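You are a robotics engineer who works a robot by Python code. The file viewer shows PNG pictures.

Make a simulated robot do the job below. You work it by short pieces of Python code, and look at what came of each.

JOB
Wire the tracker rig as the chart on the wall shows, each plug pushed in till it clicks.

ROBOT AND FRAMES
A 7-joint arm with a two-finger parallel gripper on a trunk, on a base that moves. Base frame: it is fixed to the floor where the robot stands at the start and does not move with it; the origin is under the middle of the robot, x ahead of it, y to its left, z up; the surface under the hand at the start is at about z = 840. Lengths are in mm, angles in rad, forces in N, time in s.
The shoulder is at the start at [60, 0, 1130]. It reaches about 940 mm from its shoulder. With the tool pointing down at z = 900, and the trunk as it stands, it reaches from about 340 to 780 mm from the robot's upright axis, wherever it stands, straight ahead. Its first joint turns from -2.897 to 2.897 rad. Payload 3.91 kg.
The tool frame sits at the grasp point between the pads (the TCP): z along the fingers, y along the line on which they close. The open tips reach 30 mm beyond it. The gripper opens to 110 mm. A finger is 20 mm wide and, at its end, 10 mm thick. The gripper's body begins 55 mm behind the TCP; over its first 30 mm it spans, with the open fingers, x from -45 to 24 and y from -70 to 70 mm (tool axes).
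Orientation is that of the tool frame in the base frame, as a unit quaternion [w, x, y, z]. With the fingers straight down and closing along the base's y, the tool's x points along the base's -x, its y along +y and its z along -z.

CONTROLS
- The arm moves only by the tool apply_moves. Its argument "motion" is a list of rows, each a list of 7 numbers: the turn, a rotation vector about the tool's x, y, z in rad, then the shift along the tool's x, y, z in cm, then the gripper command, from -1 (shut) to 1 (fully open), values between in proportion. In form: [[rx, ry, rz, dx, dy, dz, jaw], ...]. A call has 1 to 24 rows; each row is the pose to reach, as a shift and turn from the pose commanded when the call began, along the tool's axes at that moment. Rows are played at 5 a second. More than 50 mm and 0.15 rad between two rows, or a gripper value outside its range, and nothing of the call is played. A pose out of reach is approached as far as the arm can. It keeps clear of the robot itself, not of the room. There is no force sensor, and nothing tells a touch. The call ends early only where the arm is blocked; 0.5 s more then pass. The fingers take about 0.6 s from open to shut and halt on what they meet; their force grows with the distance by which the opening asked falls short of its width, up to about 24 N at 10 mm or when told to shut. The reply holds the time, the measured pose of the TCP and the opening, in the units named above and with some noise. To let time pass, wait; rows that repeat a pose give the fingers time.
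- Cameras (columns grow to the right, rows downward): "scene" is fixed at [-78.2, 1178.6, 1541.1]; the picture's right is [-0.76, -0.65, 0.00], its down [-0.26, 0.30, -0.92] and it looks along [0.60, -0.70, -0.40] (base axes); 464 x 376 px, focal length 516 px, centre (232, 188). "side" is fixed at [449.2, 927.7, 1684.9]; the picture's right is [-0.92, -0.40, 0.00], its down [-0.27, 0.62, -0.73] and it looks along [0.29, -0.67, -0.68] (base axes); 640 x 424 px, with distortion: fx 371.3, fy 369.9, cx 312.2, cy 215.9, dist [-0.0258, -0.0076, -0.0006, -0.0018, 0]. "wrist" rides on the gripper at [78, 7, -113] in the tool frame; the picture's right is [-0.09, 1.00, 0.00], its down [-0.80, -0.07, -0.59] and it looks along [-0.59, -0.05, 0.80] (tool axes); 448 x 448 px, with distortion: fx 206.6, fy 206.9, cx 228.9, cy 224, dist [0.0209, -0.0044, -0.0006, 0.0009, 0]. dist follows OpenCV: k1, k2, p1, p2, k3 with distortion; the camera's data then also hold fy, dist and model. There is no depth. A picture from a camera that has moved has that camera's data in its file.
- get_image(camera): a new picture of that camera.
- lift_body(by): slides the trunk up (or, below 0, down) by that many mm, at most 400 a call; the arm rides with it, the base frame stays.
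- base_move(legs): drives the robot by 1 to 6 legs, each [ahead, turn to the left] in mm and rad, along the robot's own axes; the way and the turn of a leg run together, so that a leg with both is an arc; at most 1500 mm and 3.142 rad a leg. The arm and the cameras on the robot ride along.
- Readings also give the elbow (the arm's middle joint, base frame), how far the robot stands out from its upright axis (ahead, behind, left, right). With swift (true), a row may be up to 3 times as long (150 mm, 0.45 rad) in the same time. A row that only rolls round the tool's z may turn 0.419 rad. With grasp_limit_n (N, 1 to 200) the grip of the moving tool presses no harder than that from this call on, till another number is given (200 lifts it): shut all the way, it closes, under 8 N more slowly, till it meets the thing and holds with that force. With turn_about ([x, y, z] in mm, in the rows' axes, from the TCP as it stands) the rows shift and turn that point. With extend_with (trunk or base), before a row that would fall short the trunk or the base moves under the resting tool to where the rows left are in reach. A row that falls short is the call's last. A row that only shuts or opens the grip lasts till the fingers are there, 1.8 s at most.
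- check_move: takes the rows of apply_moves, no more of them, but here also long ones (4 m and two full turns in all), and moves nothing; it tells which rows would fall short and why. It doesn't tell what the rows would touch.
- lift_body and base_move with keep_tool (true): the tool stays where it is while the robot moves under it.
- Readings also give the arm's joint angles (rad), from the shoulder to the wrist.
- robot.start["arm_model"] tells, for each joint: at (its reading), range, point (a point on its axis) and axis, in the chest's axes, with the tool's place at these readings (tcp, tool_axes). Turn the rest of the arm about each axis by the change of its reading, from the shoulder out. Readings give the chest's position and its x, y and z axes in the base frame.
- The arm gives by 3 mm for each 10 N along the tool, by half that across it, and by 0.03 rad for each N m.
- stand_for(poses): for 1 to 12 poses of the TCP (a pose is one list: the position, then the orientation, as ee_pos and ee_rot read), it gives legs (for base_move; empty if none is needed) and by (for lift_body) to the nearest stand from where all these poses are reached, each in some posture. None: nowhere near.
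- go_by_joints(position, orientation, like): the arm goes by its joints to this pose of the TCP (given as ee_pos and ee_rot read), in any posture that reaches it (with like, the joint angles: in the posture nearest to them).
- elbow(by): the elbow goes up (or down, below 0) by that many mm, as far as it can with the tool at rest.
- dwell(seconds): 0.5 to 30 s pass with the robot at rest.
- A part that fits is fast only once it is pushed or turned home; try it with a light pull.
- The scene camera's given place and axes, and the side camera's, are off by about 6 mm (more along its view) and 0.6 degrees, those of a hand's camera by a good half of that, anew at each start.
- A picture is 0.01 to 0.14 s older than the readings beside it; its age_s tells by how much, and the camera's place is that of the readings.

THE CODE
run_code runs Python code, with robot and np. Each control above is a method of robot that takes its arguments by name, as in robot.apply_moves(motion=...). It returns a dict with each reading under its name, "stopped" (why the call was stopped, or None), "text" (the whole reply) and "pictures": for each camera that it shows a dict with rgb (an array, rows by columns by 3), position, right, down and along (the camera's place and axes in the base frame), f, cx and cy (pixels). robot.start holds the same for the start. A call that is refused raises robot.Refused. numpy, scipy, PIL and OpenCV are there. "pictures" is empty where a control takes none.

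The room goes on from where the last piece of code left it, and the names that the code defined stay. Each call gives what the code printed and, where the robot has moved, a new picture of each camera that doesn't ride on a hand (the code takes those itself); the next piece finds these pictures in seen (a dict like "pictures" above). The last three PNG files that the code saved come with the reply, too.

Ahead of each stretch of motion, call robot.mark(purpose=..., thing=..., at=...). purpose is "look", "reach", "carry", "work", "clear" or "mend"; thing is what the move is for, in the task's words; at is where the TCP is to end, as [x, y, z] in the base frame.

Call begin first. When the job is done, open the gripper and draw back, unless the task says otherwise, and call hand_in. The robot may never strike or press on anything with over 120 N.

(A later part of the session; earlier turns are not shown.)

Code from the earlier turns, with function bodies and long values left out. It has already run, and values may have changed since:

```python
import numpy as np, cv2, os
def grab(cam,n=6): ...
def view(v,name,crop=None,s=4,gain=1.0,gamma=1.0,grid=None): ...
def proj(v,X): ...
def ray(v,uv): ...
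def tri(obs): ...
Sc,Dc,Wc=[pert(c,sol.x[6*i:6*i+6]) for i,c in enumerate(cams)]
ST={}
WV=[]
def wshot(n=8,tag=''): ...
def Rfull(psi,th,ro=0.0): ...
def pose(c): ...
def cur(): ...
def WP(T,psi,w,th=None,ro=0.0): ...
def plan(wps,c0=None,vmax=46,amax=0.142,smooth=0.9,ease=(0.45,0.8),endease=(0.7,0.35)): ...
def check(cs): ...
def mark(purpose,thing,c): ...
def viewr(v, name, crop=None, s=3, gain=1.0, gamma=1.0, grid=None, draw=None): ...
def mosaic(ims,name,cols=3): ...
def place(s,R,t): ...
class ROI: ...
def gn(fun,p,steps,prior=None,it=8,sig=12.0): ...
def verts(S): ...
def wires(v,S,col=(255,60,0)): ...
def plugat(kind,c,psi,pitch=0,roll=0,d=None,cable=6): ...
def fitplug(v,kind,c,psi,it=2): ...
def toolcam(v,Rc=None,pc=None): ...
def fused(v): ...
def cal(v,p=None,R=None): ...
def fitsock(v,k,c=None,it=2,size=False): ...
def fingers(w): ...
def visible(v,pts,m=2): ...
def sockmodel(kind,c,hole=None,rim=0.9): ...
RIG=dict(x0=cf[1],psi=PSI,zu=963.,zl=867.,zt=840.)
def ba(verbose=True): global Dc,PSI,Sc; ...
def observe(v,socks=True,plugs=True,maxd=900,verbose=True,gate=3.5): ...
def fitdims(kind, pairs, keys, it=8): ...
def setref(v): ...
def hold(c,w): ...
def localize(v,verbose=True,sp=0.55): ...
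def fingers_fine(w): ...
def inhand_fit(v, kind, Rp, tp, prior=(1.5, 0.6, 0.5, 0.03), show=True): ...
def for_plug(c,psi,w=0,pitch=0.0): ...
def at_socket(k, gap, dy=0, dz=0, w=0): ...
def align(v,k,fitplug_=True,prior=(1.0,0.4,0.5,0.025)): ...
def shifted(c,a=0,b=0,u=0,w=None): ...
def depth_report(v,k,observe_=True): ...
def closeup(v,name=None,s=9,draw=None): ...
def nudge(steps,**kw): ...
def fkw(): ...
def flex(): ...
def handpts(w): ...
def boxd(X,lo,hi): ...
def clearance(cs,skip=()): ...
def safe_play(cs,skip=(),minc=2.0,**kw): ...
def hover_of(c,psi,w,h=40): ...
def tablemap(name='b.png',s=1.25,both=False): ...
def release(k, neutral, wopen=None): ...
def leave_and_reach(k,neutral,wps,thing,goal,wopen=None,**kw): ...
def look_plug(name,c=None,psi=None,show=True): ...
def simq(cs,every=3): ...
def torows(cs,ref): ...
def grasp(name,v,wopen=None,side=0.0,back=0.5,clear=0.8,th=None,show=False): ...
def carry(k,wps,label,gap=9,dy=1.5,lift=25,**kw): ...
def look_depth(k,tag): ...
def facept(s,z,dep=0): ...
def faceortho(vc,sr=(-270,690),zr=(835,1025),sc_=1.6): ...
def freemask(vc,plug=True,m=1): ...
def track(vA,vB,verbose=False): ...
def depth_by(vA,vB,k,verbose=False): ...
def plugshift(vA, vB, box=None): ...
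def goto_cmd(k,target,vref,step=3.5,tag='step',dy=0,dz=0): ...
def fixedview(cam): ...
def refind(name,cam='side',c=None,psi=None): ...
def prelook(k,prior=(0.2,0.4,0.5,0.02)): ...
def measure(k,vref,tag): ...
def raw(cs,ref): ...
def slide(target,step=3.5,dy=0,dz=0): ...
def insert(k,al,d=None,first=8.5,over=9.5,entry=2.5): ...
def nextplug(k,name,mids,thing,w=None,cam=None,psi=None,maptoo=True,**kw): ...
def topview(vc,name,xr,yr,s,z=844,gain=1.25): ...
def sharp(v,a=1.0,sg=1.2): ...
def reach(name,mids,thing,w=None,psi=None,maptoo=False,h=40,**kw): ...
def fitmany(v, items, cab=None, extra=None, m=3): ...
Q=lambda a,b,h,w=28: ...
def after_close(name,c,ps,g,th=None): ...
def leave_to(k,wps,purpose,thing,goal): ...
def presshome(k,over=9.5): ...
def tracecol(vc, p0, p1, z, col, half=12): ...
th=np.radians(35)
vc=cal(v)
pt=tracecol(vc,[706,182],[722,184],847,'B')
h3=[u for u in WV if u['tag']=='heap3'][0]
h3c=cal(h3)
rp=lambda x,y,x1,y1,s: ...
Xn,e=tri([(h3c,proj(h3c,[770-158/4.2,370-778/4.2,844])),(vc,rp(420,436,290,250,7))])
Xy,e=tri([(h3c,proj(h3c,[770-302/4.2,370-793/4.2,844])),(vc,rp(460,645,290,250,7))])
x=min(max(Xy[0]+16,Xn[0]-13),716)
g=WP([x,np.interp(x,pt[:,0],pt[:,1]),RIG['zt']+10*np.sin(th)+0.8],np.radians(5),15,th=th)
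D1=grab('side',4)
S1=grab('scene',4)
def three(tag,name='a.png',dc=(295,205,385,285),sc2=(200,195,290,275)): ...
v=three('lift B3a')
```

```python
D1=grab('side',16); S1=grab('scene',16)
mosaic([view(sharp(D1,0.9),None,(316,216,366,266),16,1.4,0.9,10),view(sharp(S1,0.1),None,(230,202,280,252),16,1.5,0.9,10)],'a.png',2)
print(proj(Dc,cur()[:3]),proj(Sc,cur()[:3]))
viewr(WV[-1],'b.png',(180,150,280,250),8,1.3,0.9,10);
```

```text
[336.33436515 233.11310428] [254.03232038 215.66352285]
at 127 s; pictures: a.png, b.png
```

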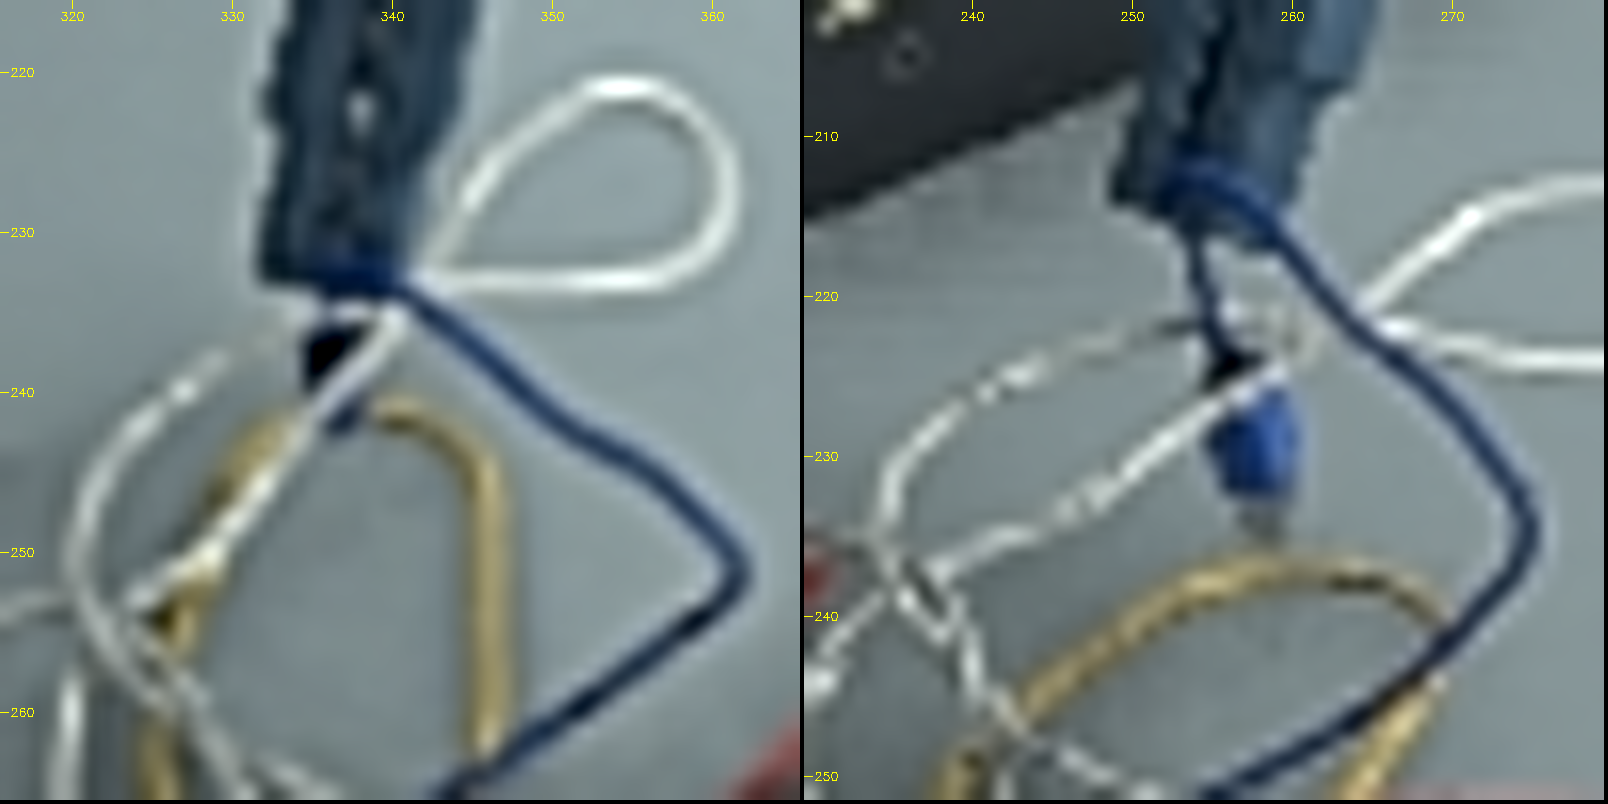

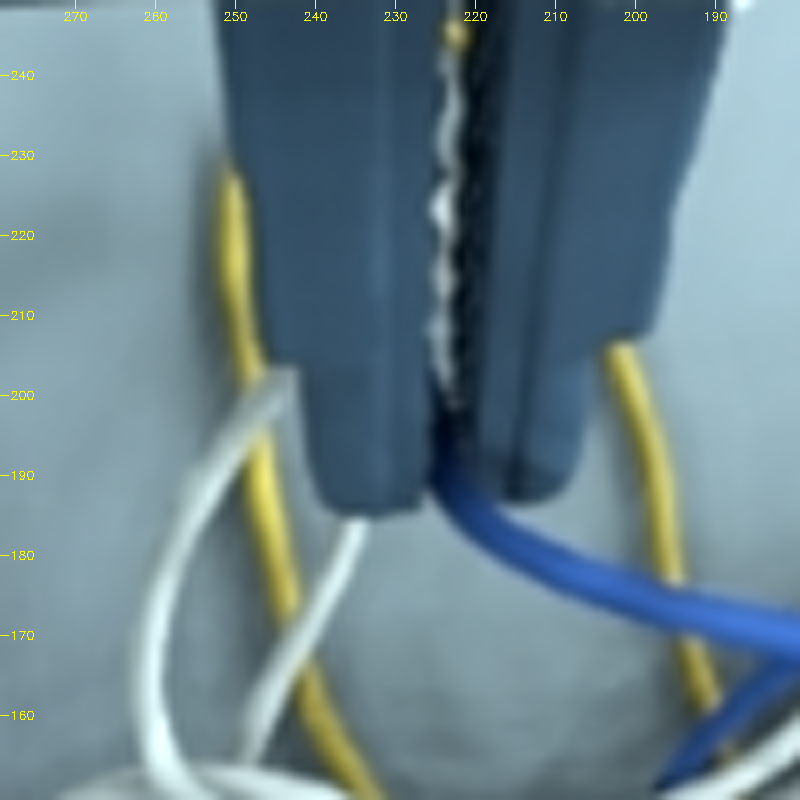

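```python
boot,e=tri([(Dc,[336.3,237.5]),(Sc,[255.7,224.3])]); print('boot',np.round(boot,1),e)
apex,e=tri([(Dc,[341.5,233]),(Sc,[263.5,221.5])]); print('apex',np.round(apex,1),e)
hook,e=tri([(Dc,[322,253]),(Sc,[236,238])]); print('hook',np.round(hook,1),e)
c0=cur(); p0,R0=pose(c0); bt=R0.T@(boot-p0); print('boot in tool',np.round(bt,1), 'tip',c0[:3])
def about(pt_tool,X,psi,th,w=0,ro=0.0):
    R=Rfull(psi,th,ro); return np.r_[X-R@pt_tool+30*R[:,2],psi,th,ro,w]
hd=np.arctan2(*(hook-apex)[1::-1]); print(np.degrees(hd))
wps=[about(bt,boot,a,np.radians(-32)) for a in np.linspace(c0[3],hd,5)[1:]]+[about(bt,boot+[0,0,3],hd,np.radians(-5)),about(bt,boot+[0,0,12],hd,np.radians(22))]
cs=plan(wps,smooth=0.7); print(len(cs),clearance(cs),check(cs)); print(np.round(wps[-1],2))
```

```text
boot [678.7 215.7 901.8] [array([-0.1,  0.1]), array([ 0.1, -0. ])]
apex [670.4 193.5 903.8] [array([ 0.1, -0.1]), array([-0.2,  0.1])]
hook [703.5 266.1 873.6] [array([-0.4,  0.4]), array([ 0.5, -0.3])]
boot in tool [-26.8   2.2  50.1] tip [675.35344048 227.59643972 933.02611962]
65.49786809413939
27 {} every row is in reach
[6.6733e+02 1.8530e+02 9.2240e+02 1.1400e+00 3.8000e-01 0.0000e+00
 0.0000e+00]
at 127 s; pictures: scene, side
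```

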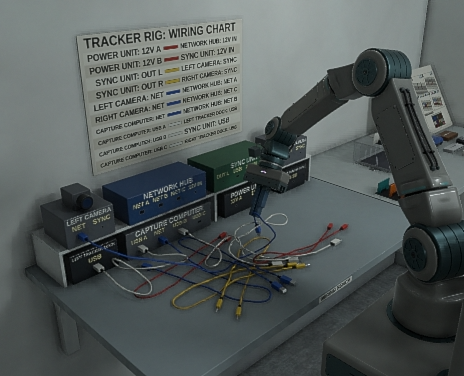

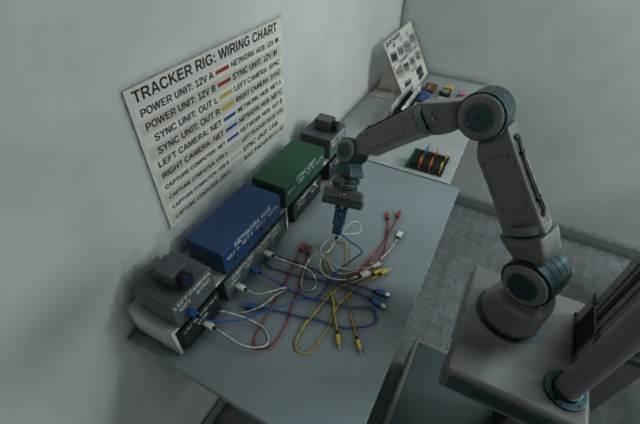

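```python
mark('mend','blue plug caught in the white loop',wps[-1]); safe_play(cs)
v=three('lift B3a')
```

```text
clearance {}
t 132.9 tip [667.3 184.8 921.3] psi 65.7 th 21.8 roll -0.2 w 2.8 q [ 1.01  0.66  1.02  1.92 -0.26  0.75 -1.18] stop: None
  rows 27 err [-0.  -0.5 -1.1] [ 0.0033 -0.0034 -0.0039]
at 133 s; pictures: scene, side, a.png
```

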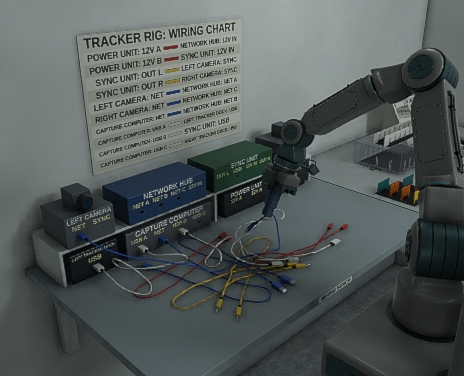

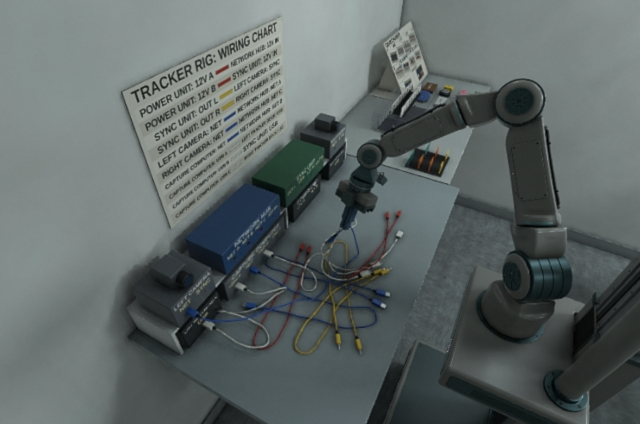

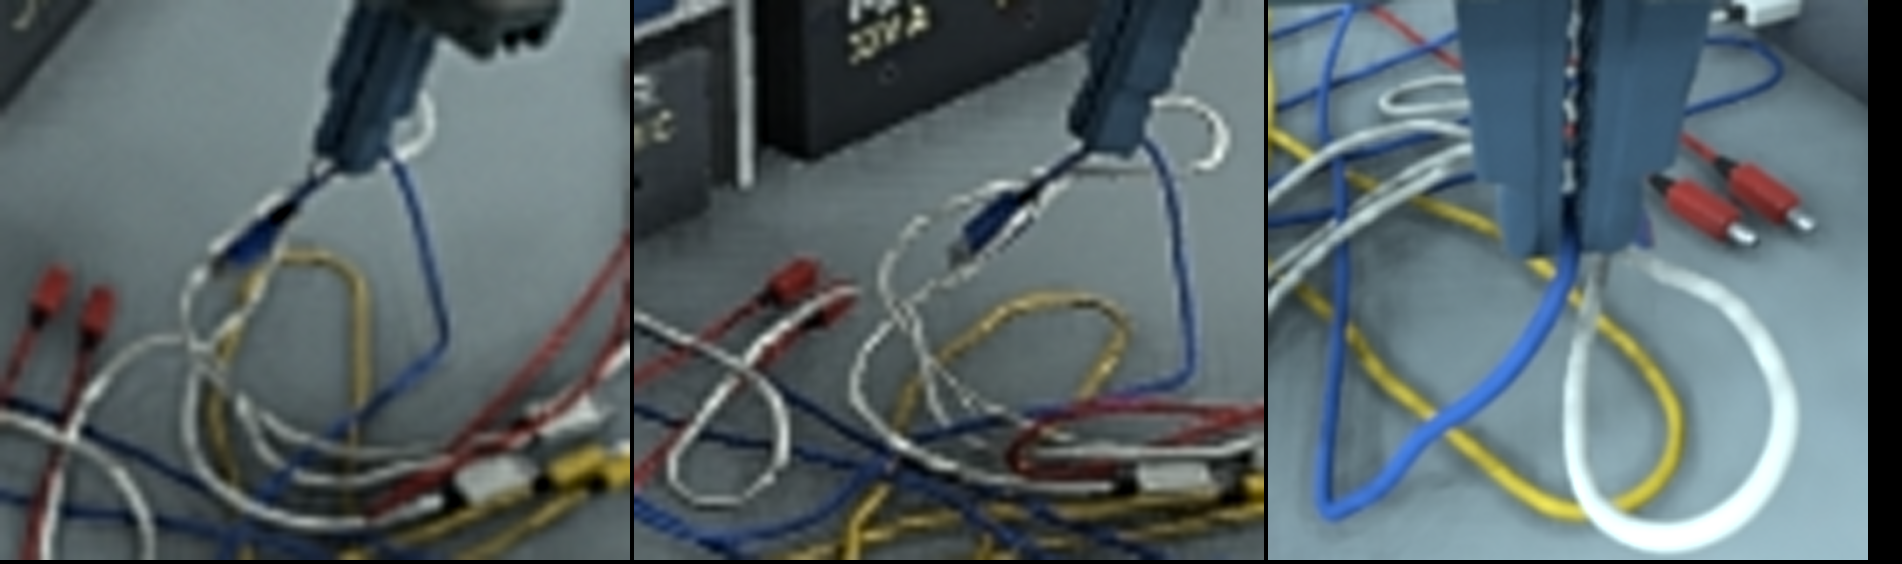

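```python
c0=cur(); e=WP([612,108,900],np.radians(-60),0,th=np.radians(33)); mark('mend','blue cable plug laid clear',WP([614,105,848],e[3],0,th=e[4]))
safe_play(plan([WP([660,180,955],c0[3],0,th=np.radians(28)),WP([615,150,958],np.radians(10),0,th=np.radians(30)),WP([610,112,935],np.radians(-52),0,th=np.radians(33)),e],smooth=0.7))
v=three('B3a free',dc=(305,195,395,275),sc2=(225,195,315,275))
```

```text
clearance {}
t 137.2 tip [611.  109.3 900.4] psi -59.8 th 33.0 roll -0.0 w 2.7 q [-0.21  0.32 -0.26  2.31 -1.17  0.41  2.  ] stop: None
  rows 18 err [-1.   1.3  0.4] [ 0.003   0.0001 -0.0008]
at 137 s; pictures: scene, side, a.png
```

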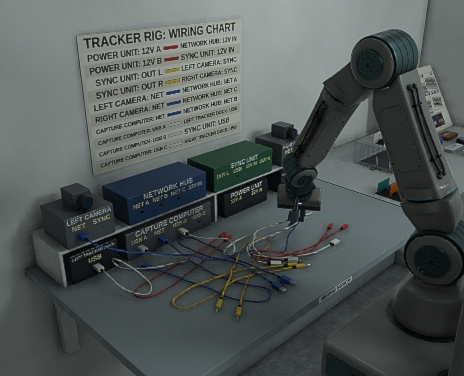

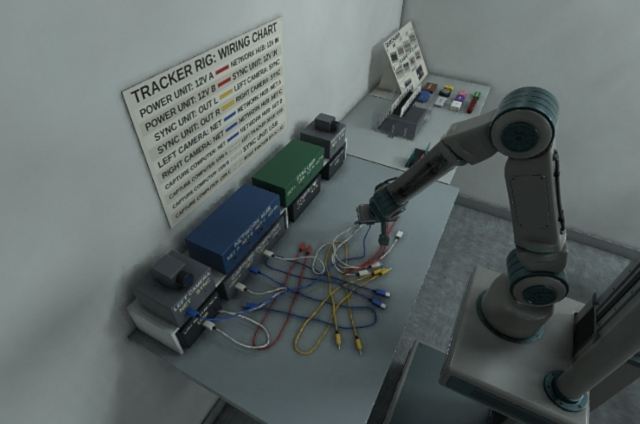

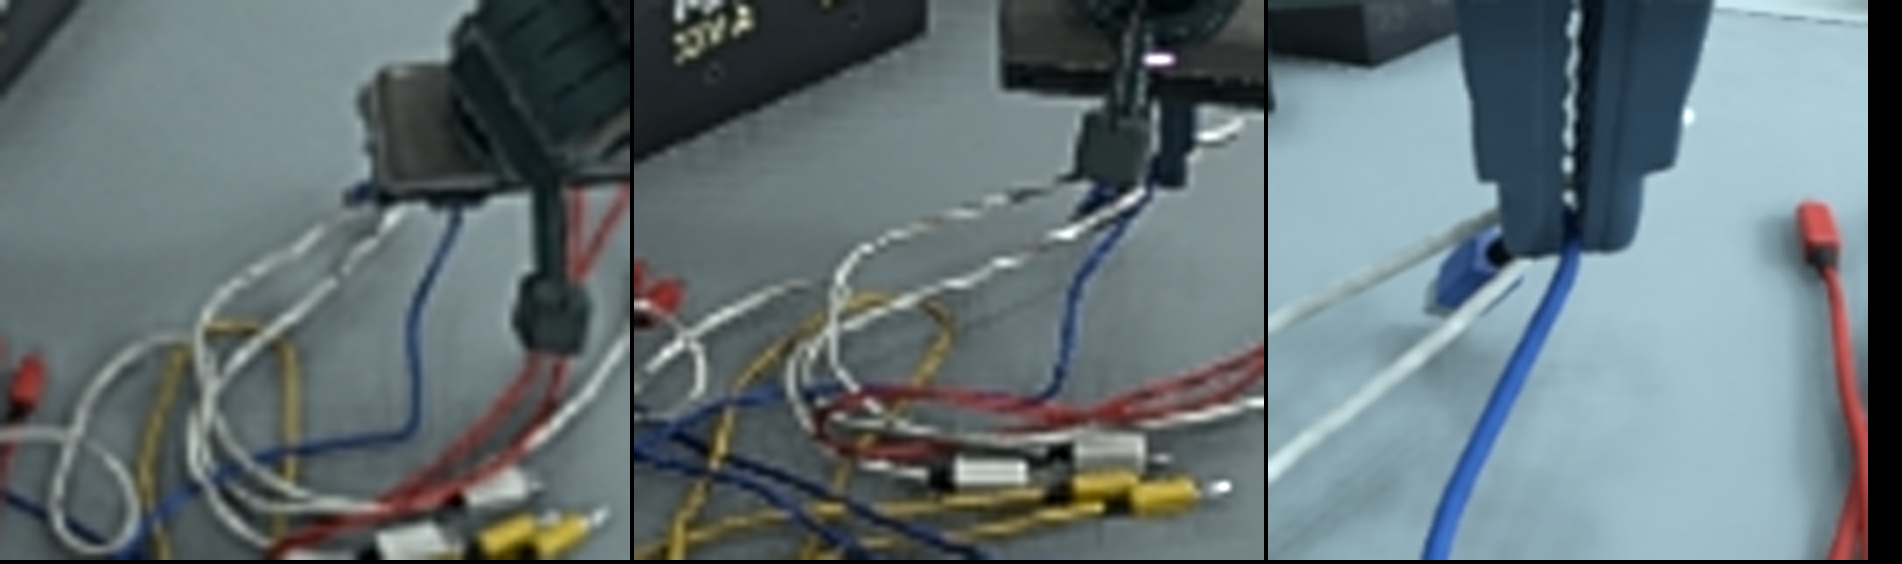

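```python
D1=grab('side',16); S1=grab('scene',16); v=wshot(20,'B3a held')
mosaic([view(sharp(D1,0.9),None,(338,206,388,256),13,1.4,0.9,10),view(sharp(S1,0.1),None,(268,200,318,250),13,1.5,0.9,10)],'a.png',2)
viewr(sharp(v,0.6),'b.png',(200,140,320,240),9,1.2,0.9,10);
```

```text
at 137 s; pictures: a.png, b.png
```

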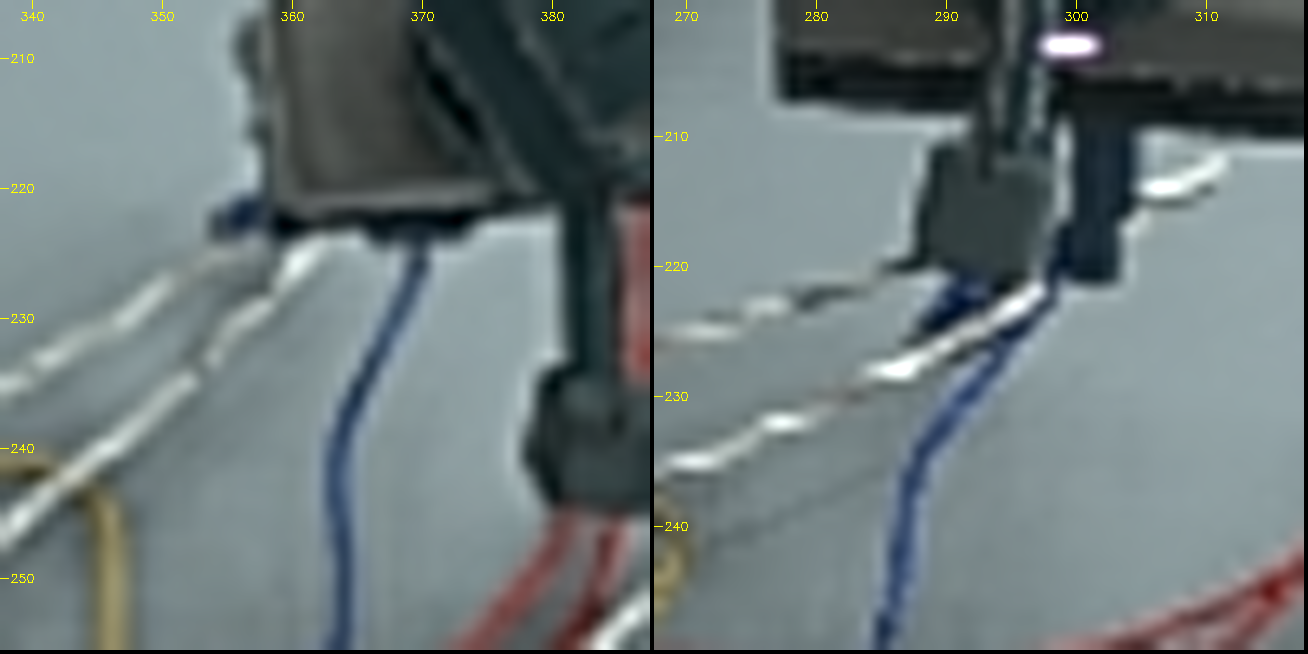

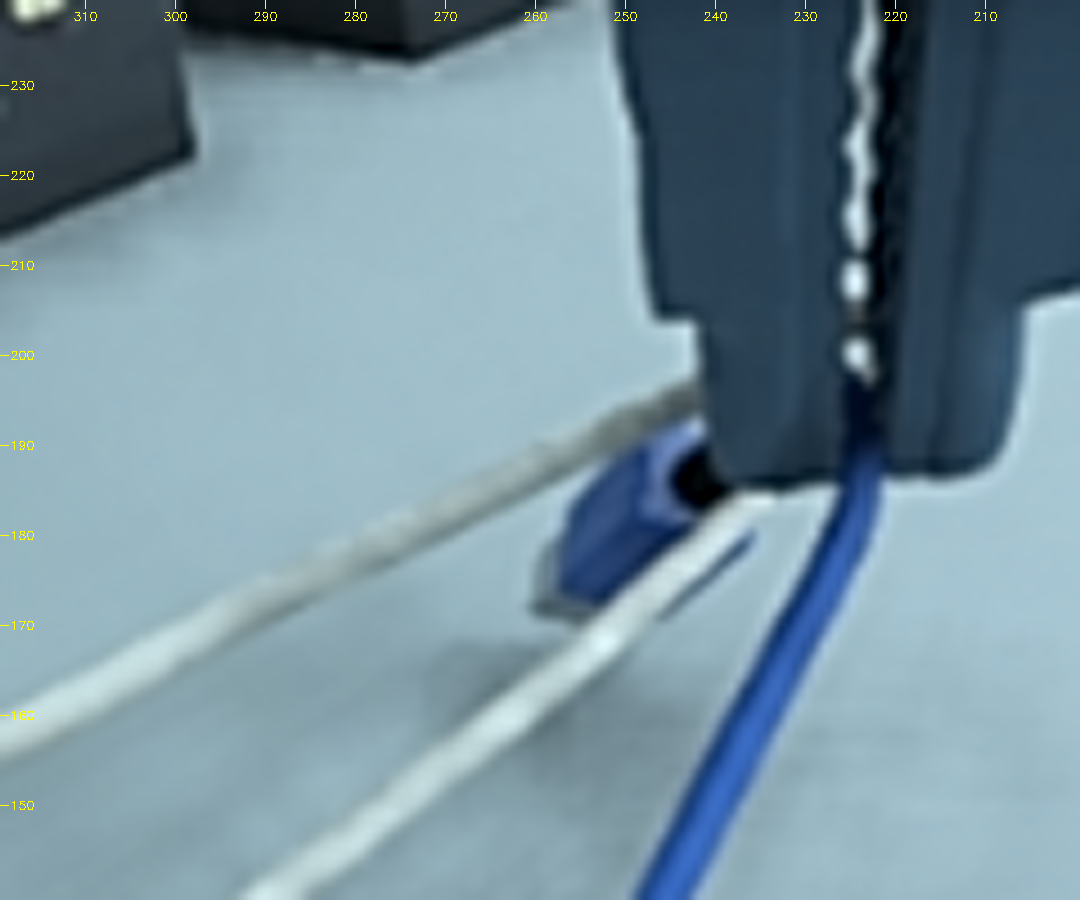

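```python
print(cur())
three('r0')
```

```text
[ 6.10995254e+02  1.09260712e+02  9.00442132e+02 -1.04423045e+00
  5.76095732e-01 -8.28227857e-04  0.00000000e+00]
at 137 s; pictures: a.png
```

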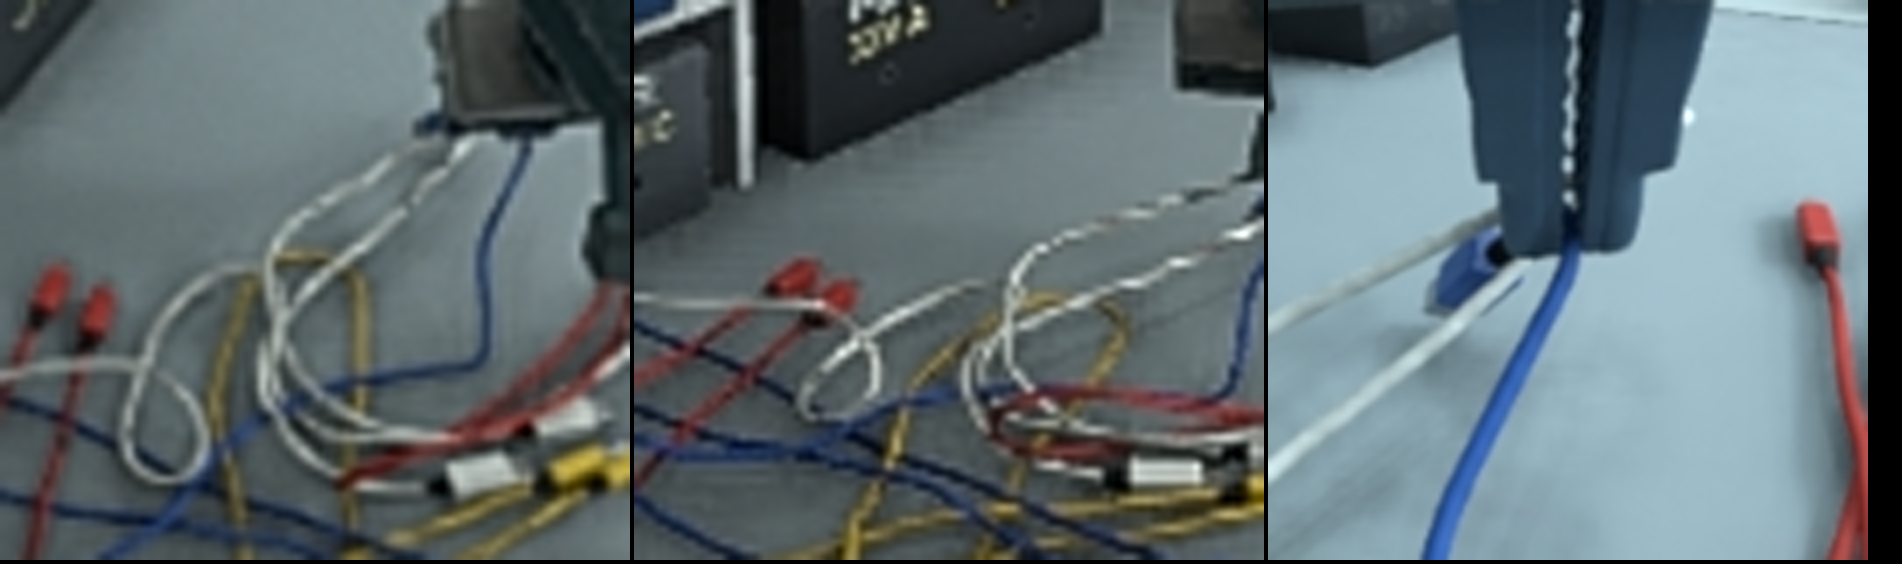

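```python
v=wshot(8,'r0'); viewr(sharp(v,.7),'a.png',s=2.4)
tablemap('b.png',s=1.5)
```

```text
at 137 s; pictures: a.png, b.png
```

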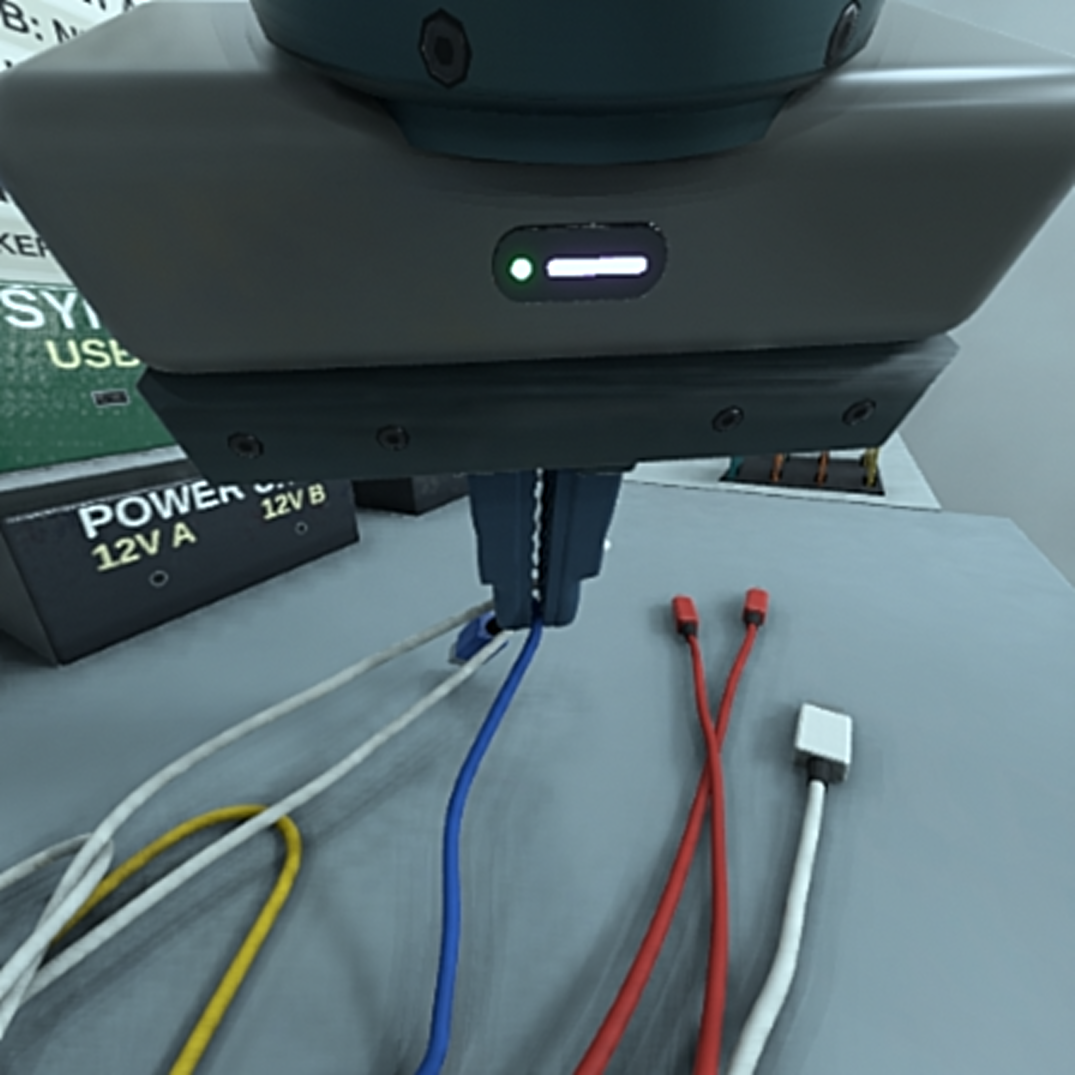

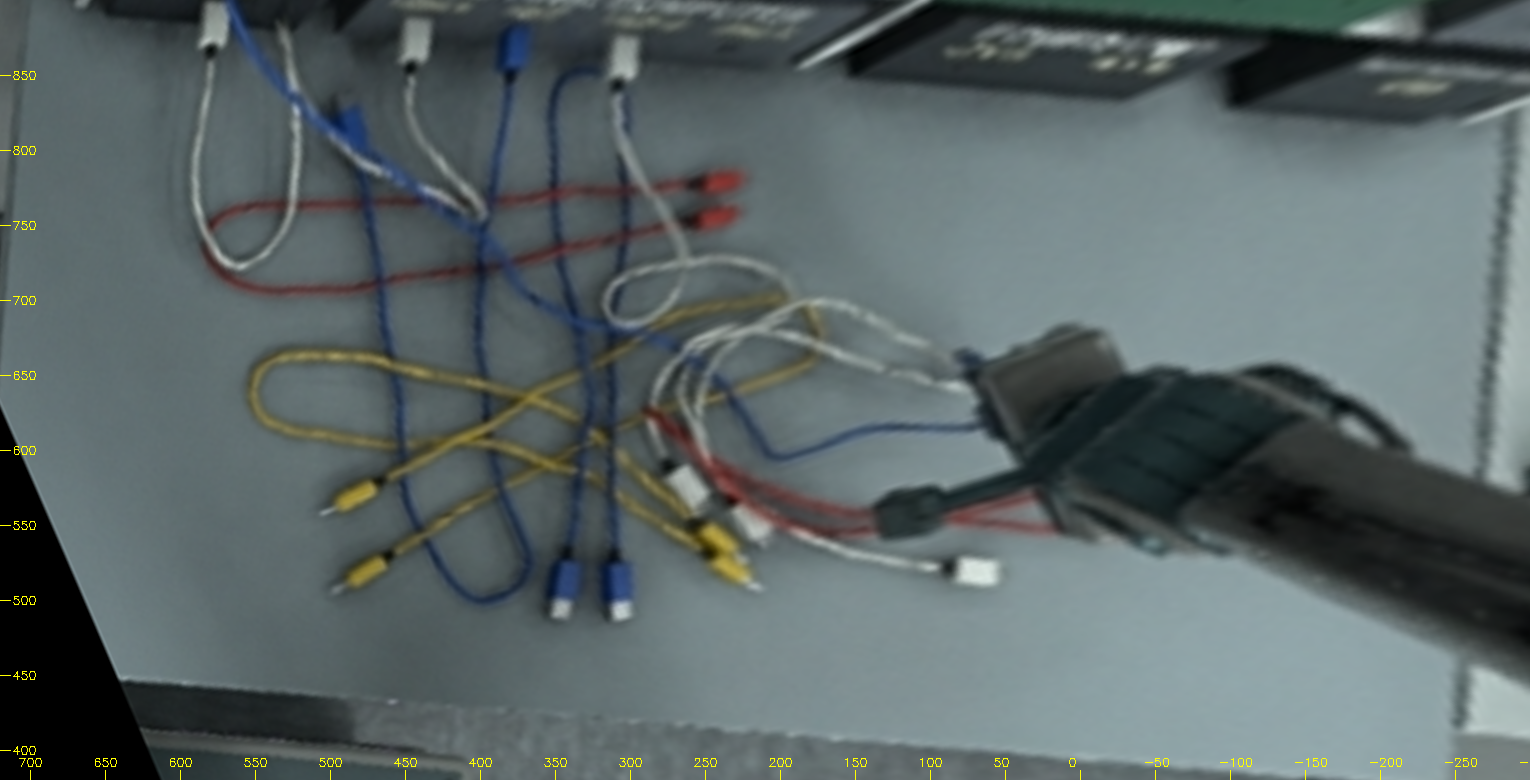

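```python
v=wshot(24,'r1'); D1=grab('side',12); S1=grab('scene',12)
viewr(sharp(v,.7),'a.png',(180,140,300,230),s=12,gain=1.3,gamma=0.9,grid=10)
mosaic([view(sharp(D1,0.7),None,(320,205,380,265),14,1.3,1,grid=10),view(sharp(S1,0.4),None,(250,200,310,260),14,1.4,1,grid=10)],'b.png',2)
```

```text
at 137 s; pictures: a.png, b.png
```

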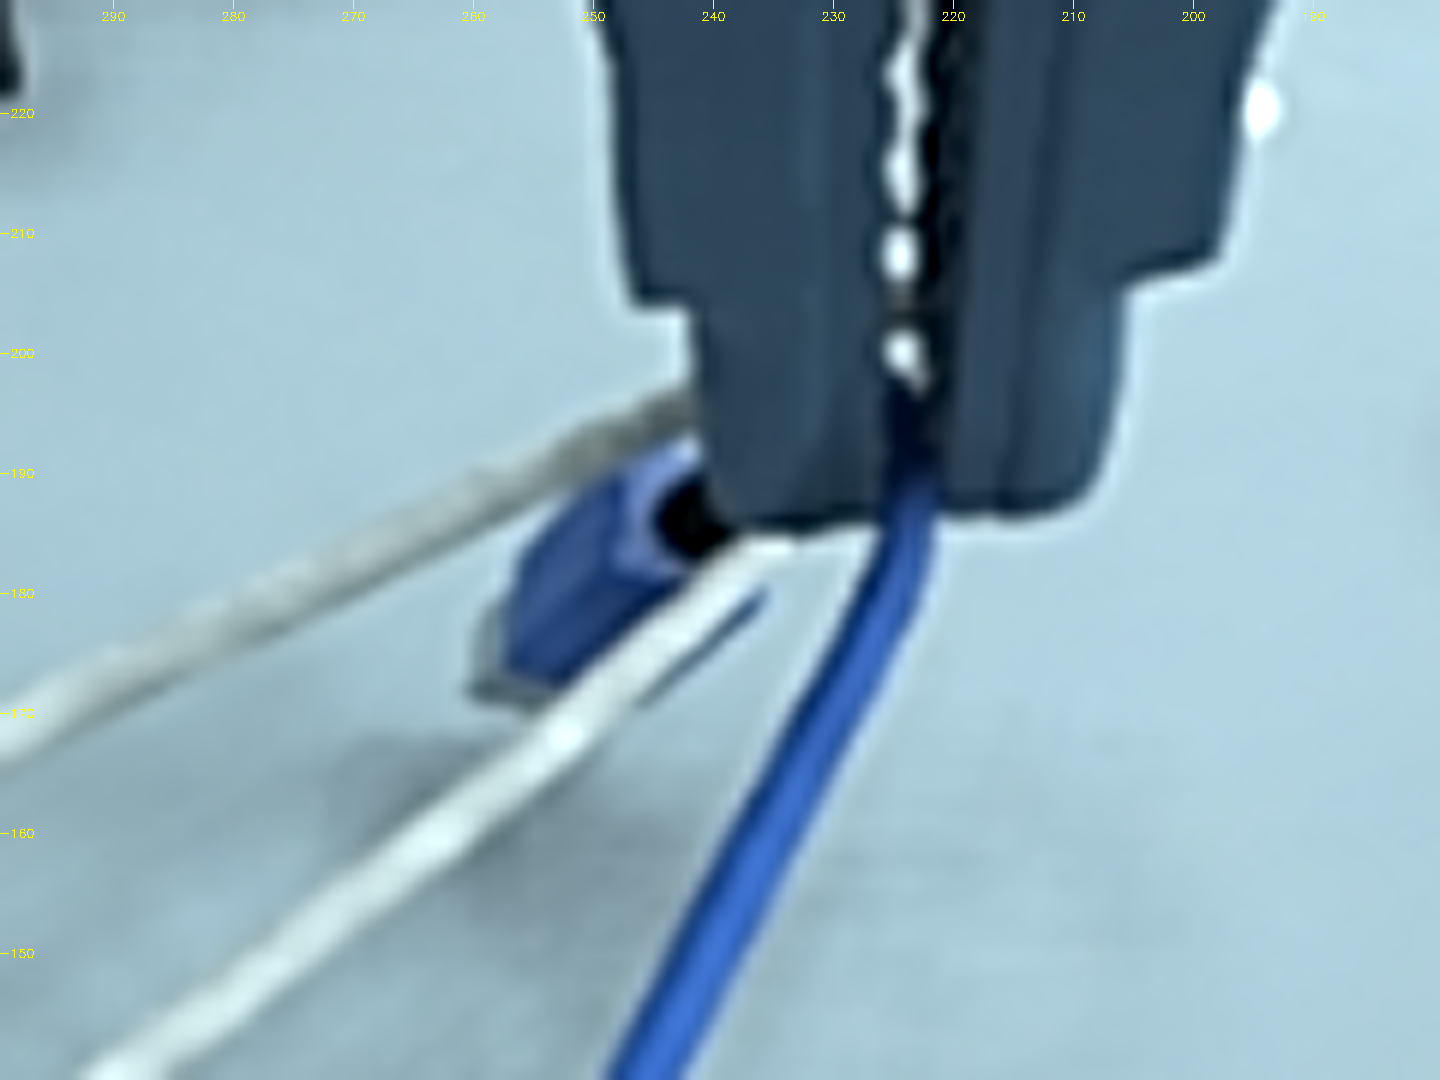

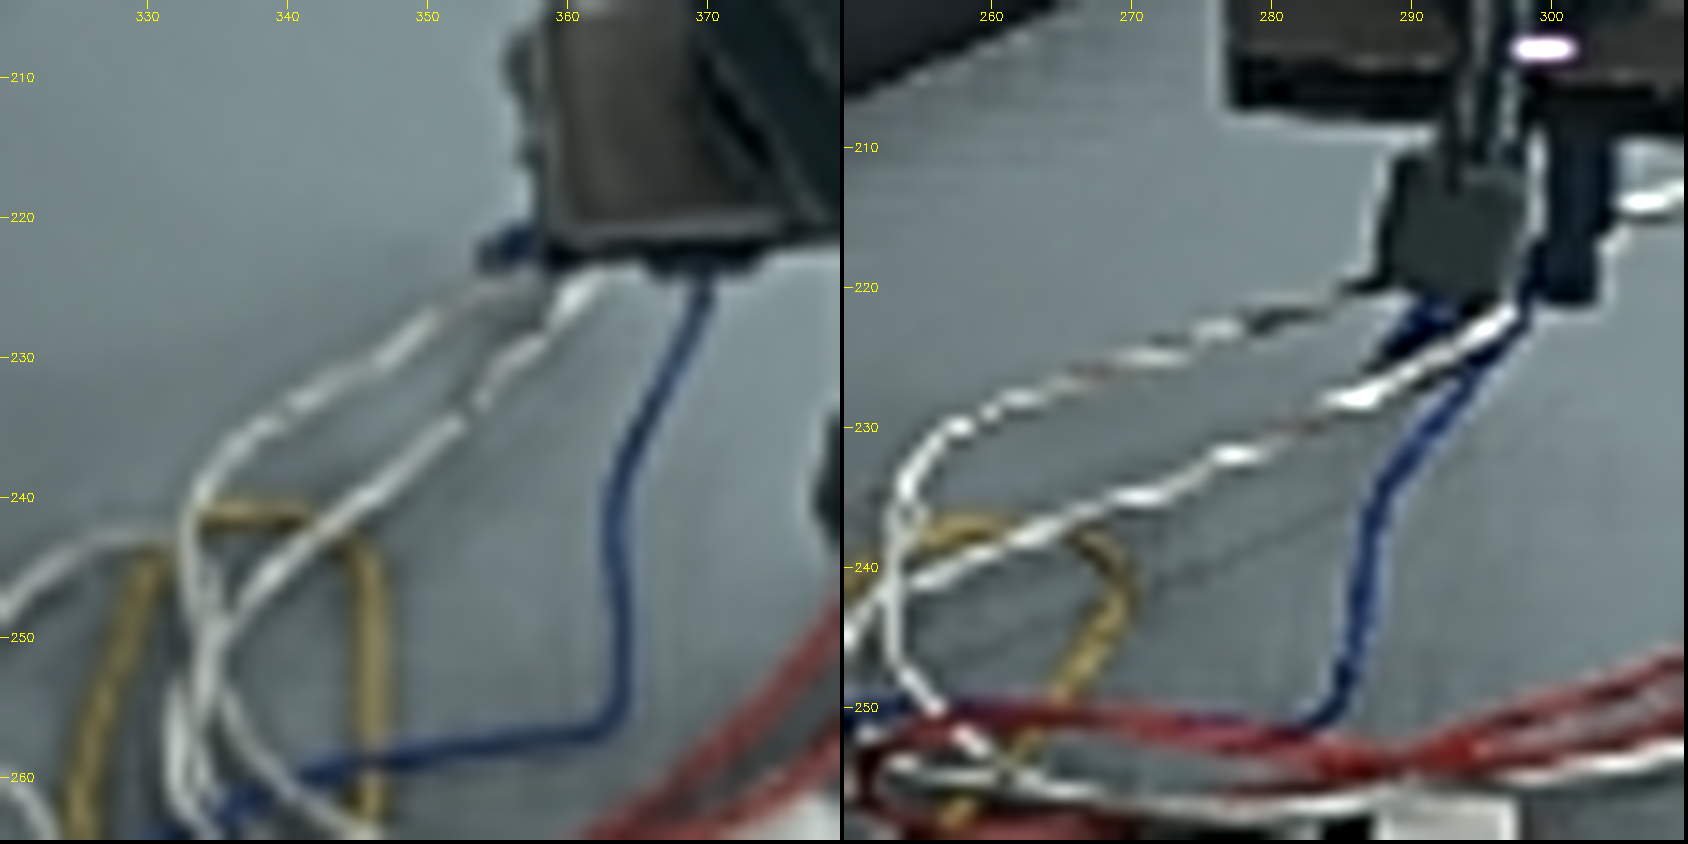

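```python
v=WV[-1]; observe(v,plugs=False,maxd=400,verbose=False); localize(v,False); vc=cal(v)
viewr(sharp(v,.7),'a.png',(200,0,448,240),s=5,gain=1.2,gamma=0.9,grid=10)
mosaic([view(sharp(D1,0.7),None,(305,215,375,285),12,1.3,1,grid=10),view(sharp(S1,0.4),None,(235,205,315,275),12,1.4,1,grid=10)],'b.png',2)
```

```text
at 137 s; pictures: a.png, b.png
```

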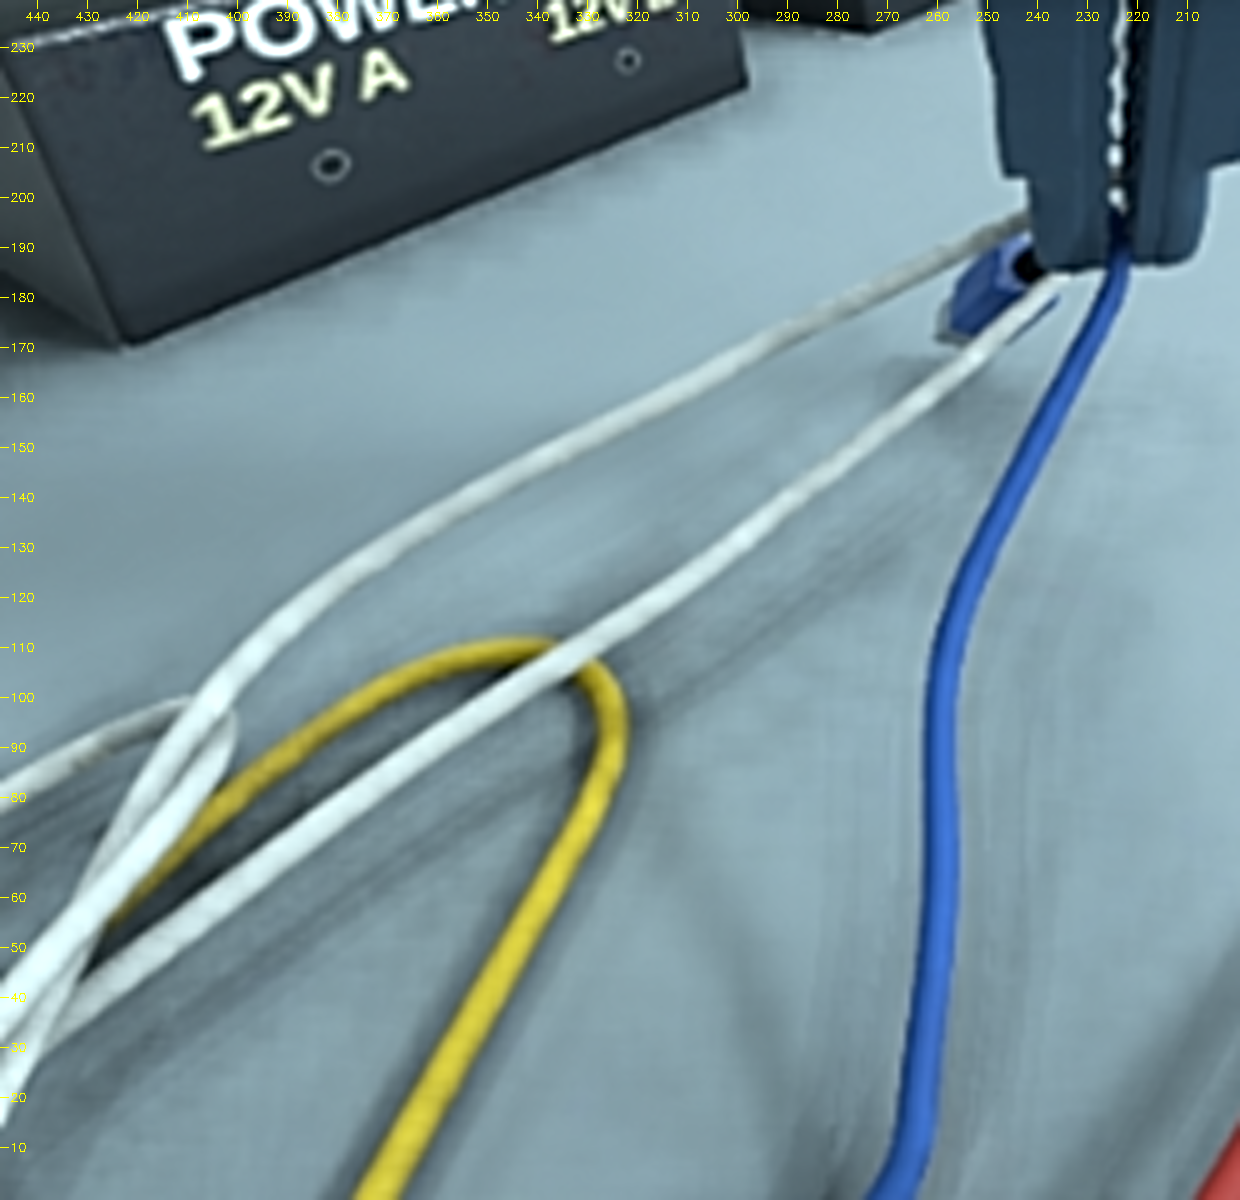

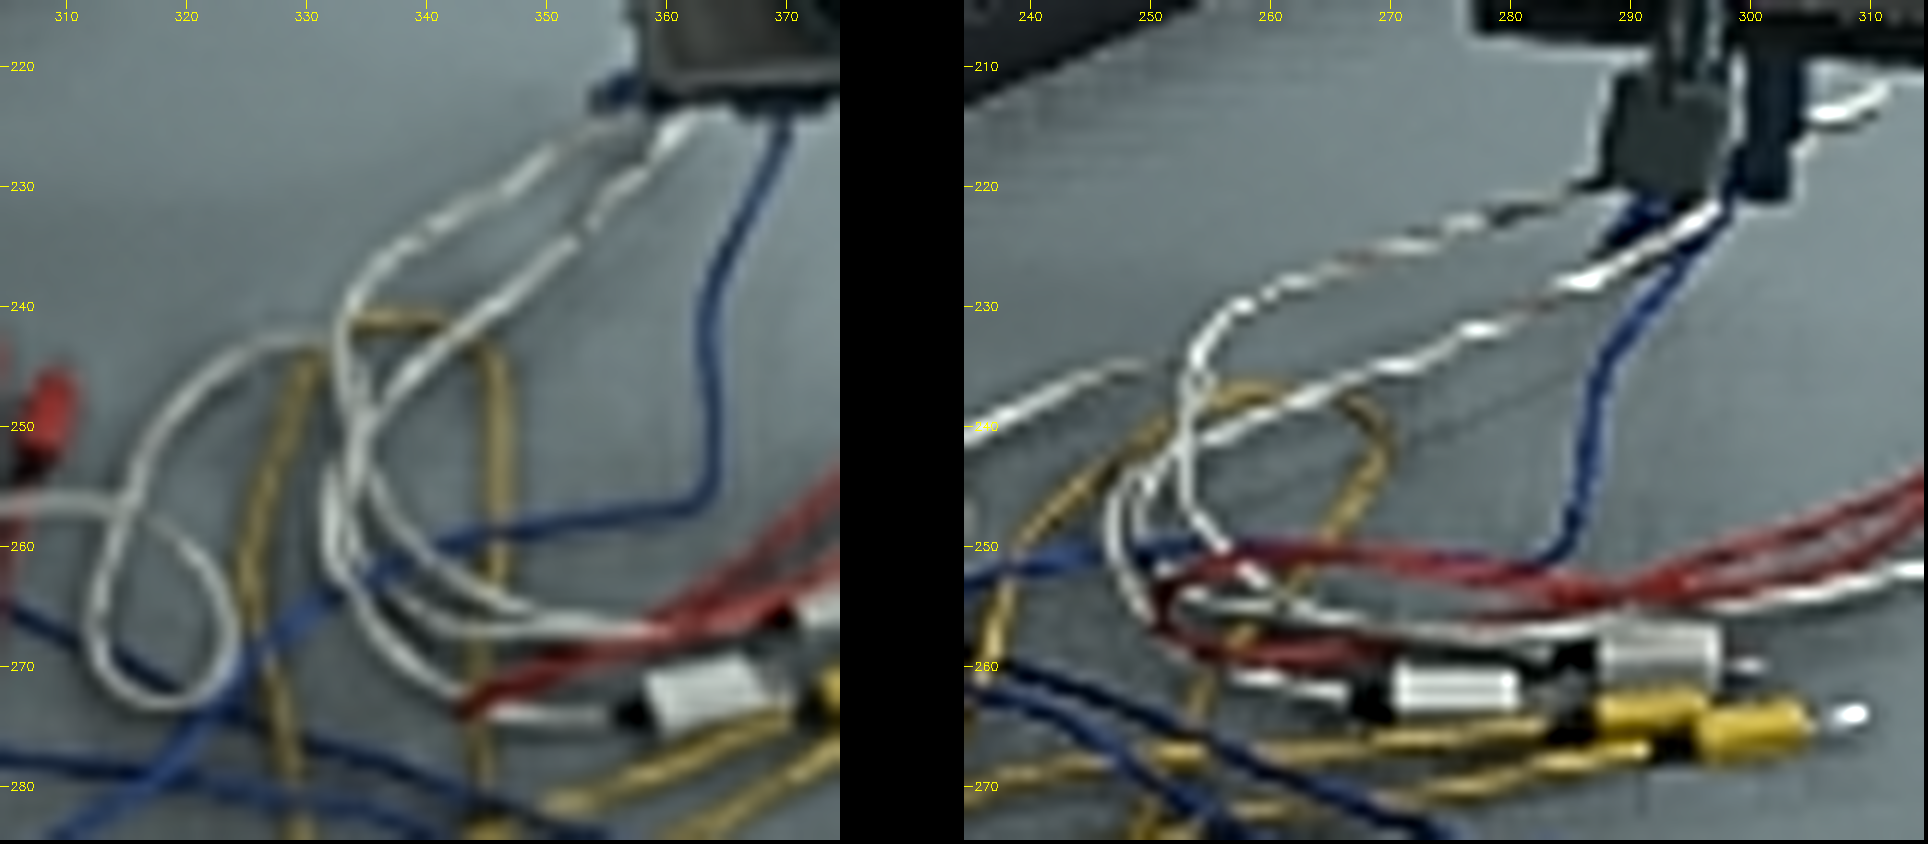

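```python
def wpx(X,Y,x1=448,y1=240,s=5): return np.array([x1-0.5-(X+0.5)/s, y1-0.5-(Y+0.5)/s])
def fpx(X,Y,x0,y0,s,ox=0): return np.array([x0+(X-ox+0.5)/s-0.5, y0+(Y+0.5)/s-0.5])
def polyd(P,q):
    P=np.array(P); a=P[:-1]; d=P[1:]-a; t=np.clip(((q-a)*d).sum(1)/(d*d).sum(1),0,1); return np.linalg.norm(a+t[:,None]*d-q,axis=1).min()
def curve3(vc,wp,others,rng=(90,320)):
    out=[]
    for uv in wp:
        r=ray(vc,uv); ts=np.arange(*rng,1.0); E=np.array([[polyd(P,proj(cc,vc['position']+t*r)) for cc,P in others] for t in ts])
        i=np.argmin((E**2).sum(1)); out.append(vc['position']+ts[i]*r); print(np.round(uv),np.round(out[-1],1),np.round(E[i],1),[np.round((vc['position']+ts[np.argmin(E[:,j])]*r)[2]) for j in range(E.shape[1])])
    return np.array(out)
farW=[wpx(*p) for p in [(1020,222),(900,275),(750,350),(600,432),(450,510),(330,585),(230,680),(180,740)]]
nearW=[wpx(*p) for p in [(1050,280),(975,355),(850,445),(740,540),(600,640),(450,735),(300,840),(150,955)]]
farD=[fpx(*p,305,215,12) for p in [(650,115),(590,130),(545,160),(510,185),(450,215),(410,240),(365,275),(345,330),(348,390),(370,470),(400,530),(450,580)]]
nearD=[fpx(*p,305,215,12) for p in [(690,115),(660,160),(610,195),(575,245),(500,300),(440,355),(390,400),(345,450),(328,510)]]
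farS=[fpx(*p,235,205,12,964) for p in [(1600,185),(1530,207),(1460,222),(1400,246),(1340,268),(1290,283),(1240,305),(1198,350),(1188,420),(1190,500)]]
nearS=[fpx(*p,235,205,12,964) for p in [(1720,205),(1660,240),(1590,280),(1480,328),(1395,366),(1300,400),(1210,437),(1150,465),(1115,510)]]
print('far'); FAR=curve3(vc,farW,[(Dc,farD),(Sc,farS)])
print('near'); NEAR=curve3(vc,nearW,[(Dc,nearD),(Sc,nearS)])
print('tip', tri([(vc,np.array([194.,220])),(Sc,fpx(1885,92,235,205,12,964))]))
print('nose', tri([(vc,np.array([255.,175])),(Dc,np.array([354.,223])),(Sc,np.array([289.5,226]))]))
print('boot', tri([(vc,np.array([241.5,186])),(Sc,np.array([294,220]))]))
```

```text
far
[243. 195.] [630.1 106.4 895.2] [6.3 7. ] [np.float64(893.0), np.float64(936.0)]
[267. 184.] [637.9 129.5 896.2] [0.2 0.7] [np.float64(896.0), np.float64(868.0)]
[297. 169.] [657.6 142.5 886. ] [0.  0.2] [np.float64(886.0), np.float64(880.0)]
[327. 153.] [671.4 159.8 879.5] [0.  0.1] [np.float64(880.0), np.float64(874.0)]
[357. 137.] [684.8 175.  873.5] [0.  0.1] [np.float64(874.0), np.float64(859.0)]
[381. 122.] [692.2 187.8 869.4] [0.  0.1] [np.float64(869.0), np.float64(886.0)]
[401. 103.] [691.5 200.5 866.7] [0.1 0.1] [np.float64(867.0), np.float64(866.0)]
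[411.  91.] [690.2 206.8 864.8] [0.2 0.4] [np.float64(865.0), np.float64(864.0)]
near
[237. 183.] [630.7  96.6 878.2] [2.8 0.7] [np.float64(879.0), np.float64(867.0)]
[252. 168.] [635.6 115.1 873. ] [0.1 0.4] [np.float64(874.0), np.float64(867.0)]
[277. 150.] [646.5 136.2 866.9] [0.3 0.7] [np.float64(869.0), np.float64(856.0)]
[299. 131.] [650.5 156.6 864.7] [0.1 0.3] [np.float64(865.0), np.float64(861.0)]
[327. 111.] [661.9 172.9 857.4] [0.1 0.2] [np.float64(858.0), np.float64(855.0)]
[357.  92.] [667.7 190.5 857.6] [0.2 0.5] [np.float64(859.0), np.float64(851.0)]
[387.  71.] [673.5 205.2 855.5] [0.2 0.4] [np.float64(857.0), np.float64(849.0)]
[417.  48.] [677.3 218.5 853.6] [0.  0.2] [np.float64(854.0), np.float64(851.0)]
tip (array([598.52709968,  70.03742171, 908.34993093]), [array([-0. , -0.1]), array([-0., -0.])])
nose (array([665.40274854,  77.67050266, 846.17535479]), [array([ 0.4, -2. ]), array([ 0.5, -0.7]), array([-0.4, -0. ])])
boot (array([618.75642127, 123.4020266 , 898.32813918]), [array([ 0.2, -0.1]), array([ 0.1, -0. ])])
at 137 s; pictures: none, as the robot has not moved
```

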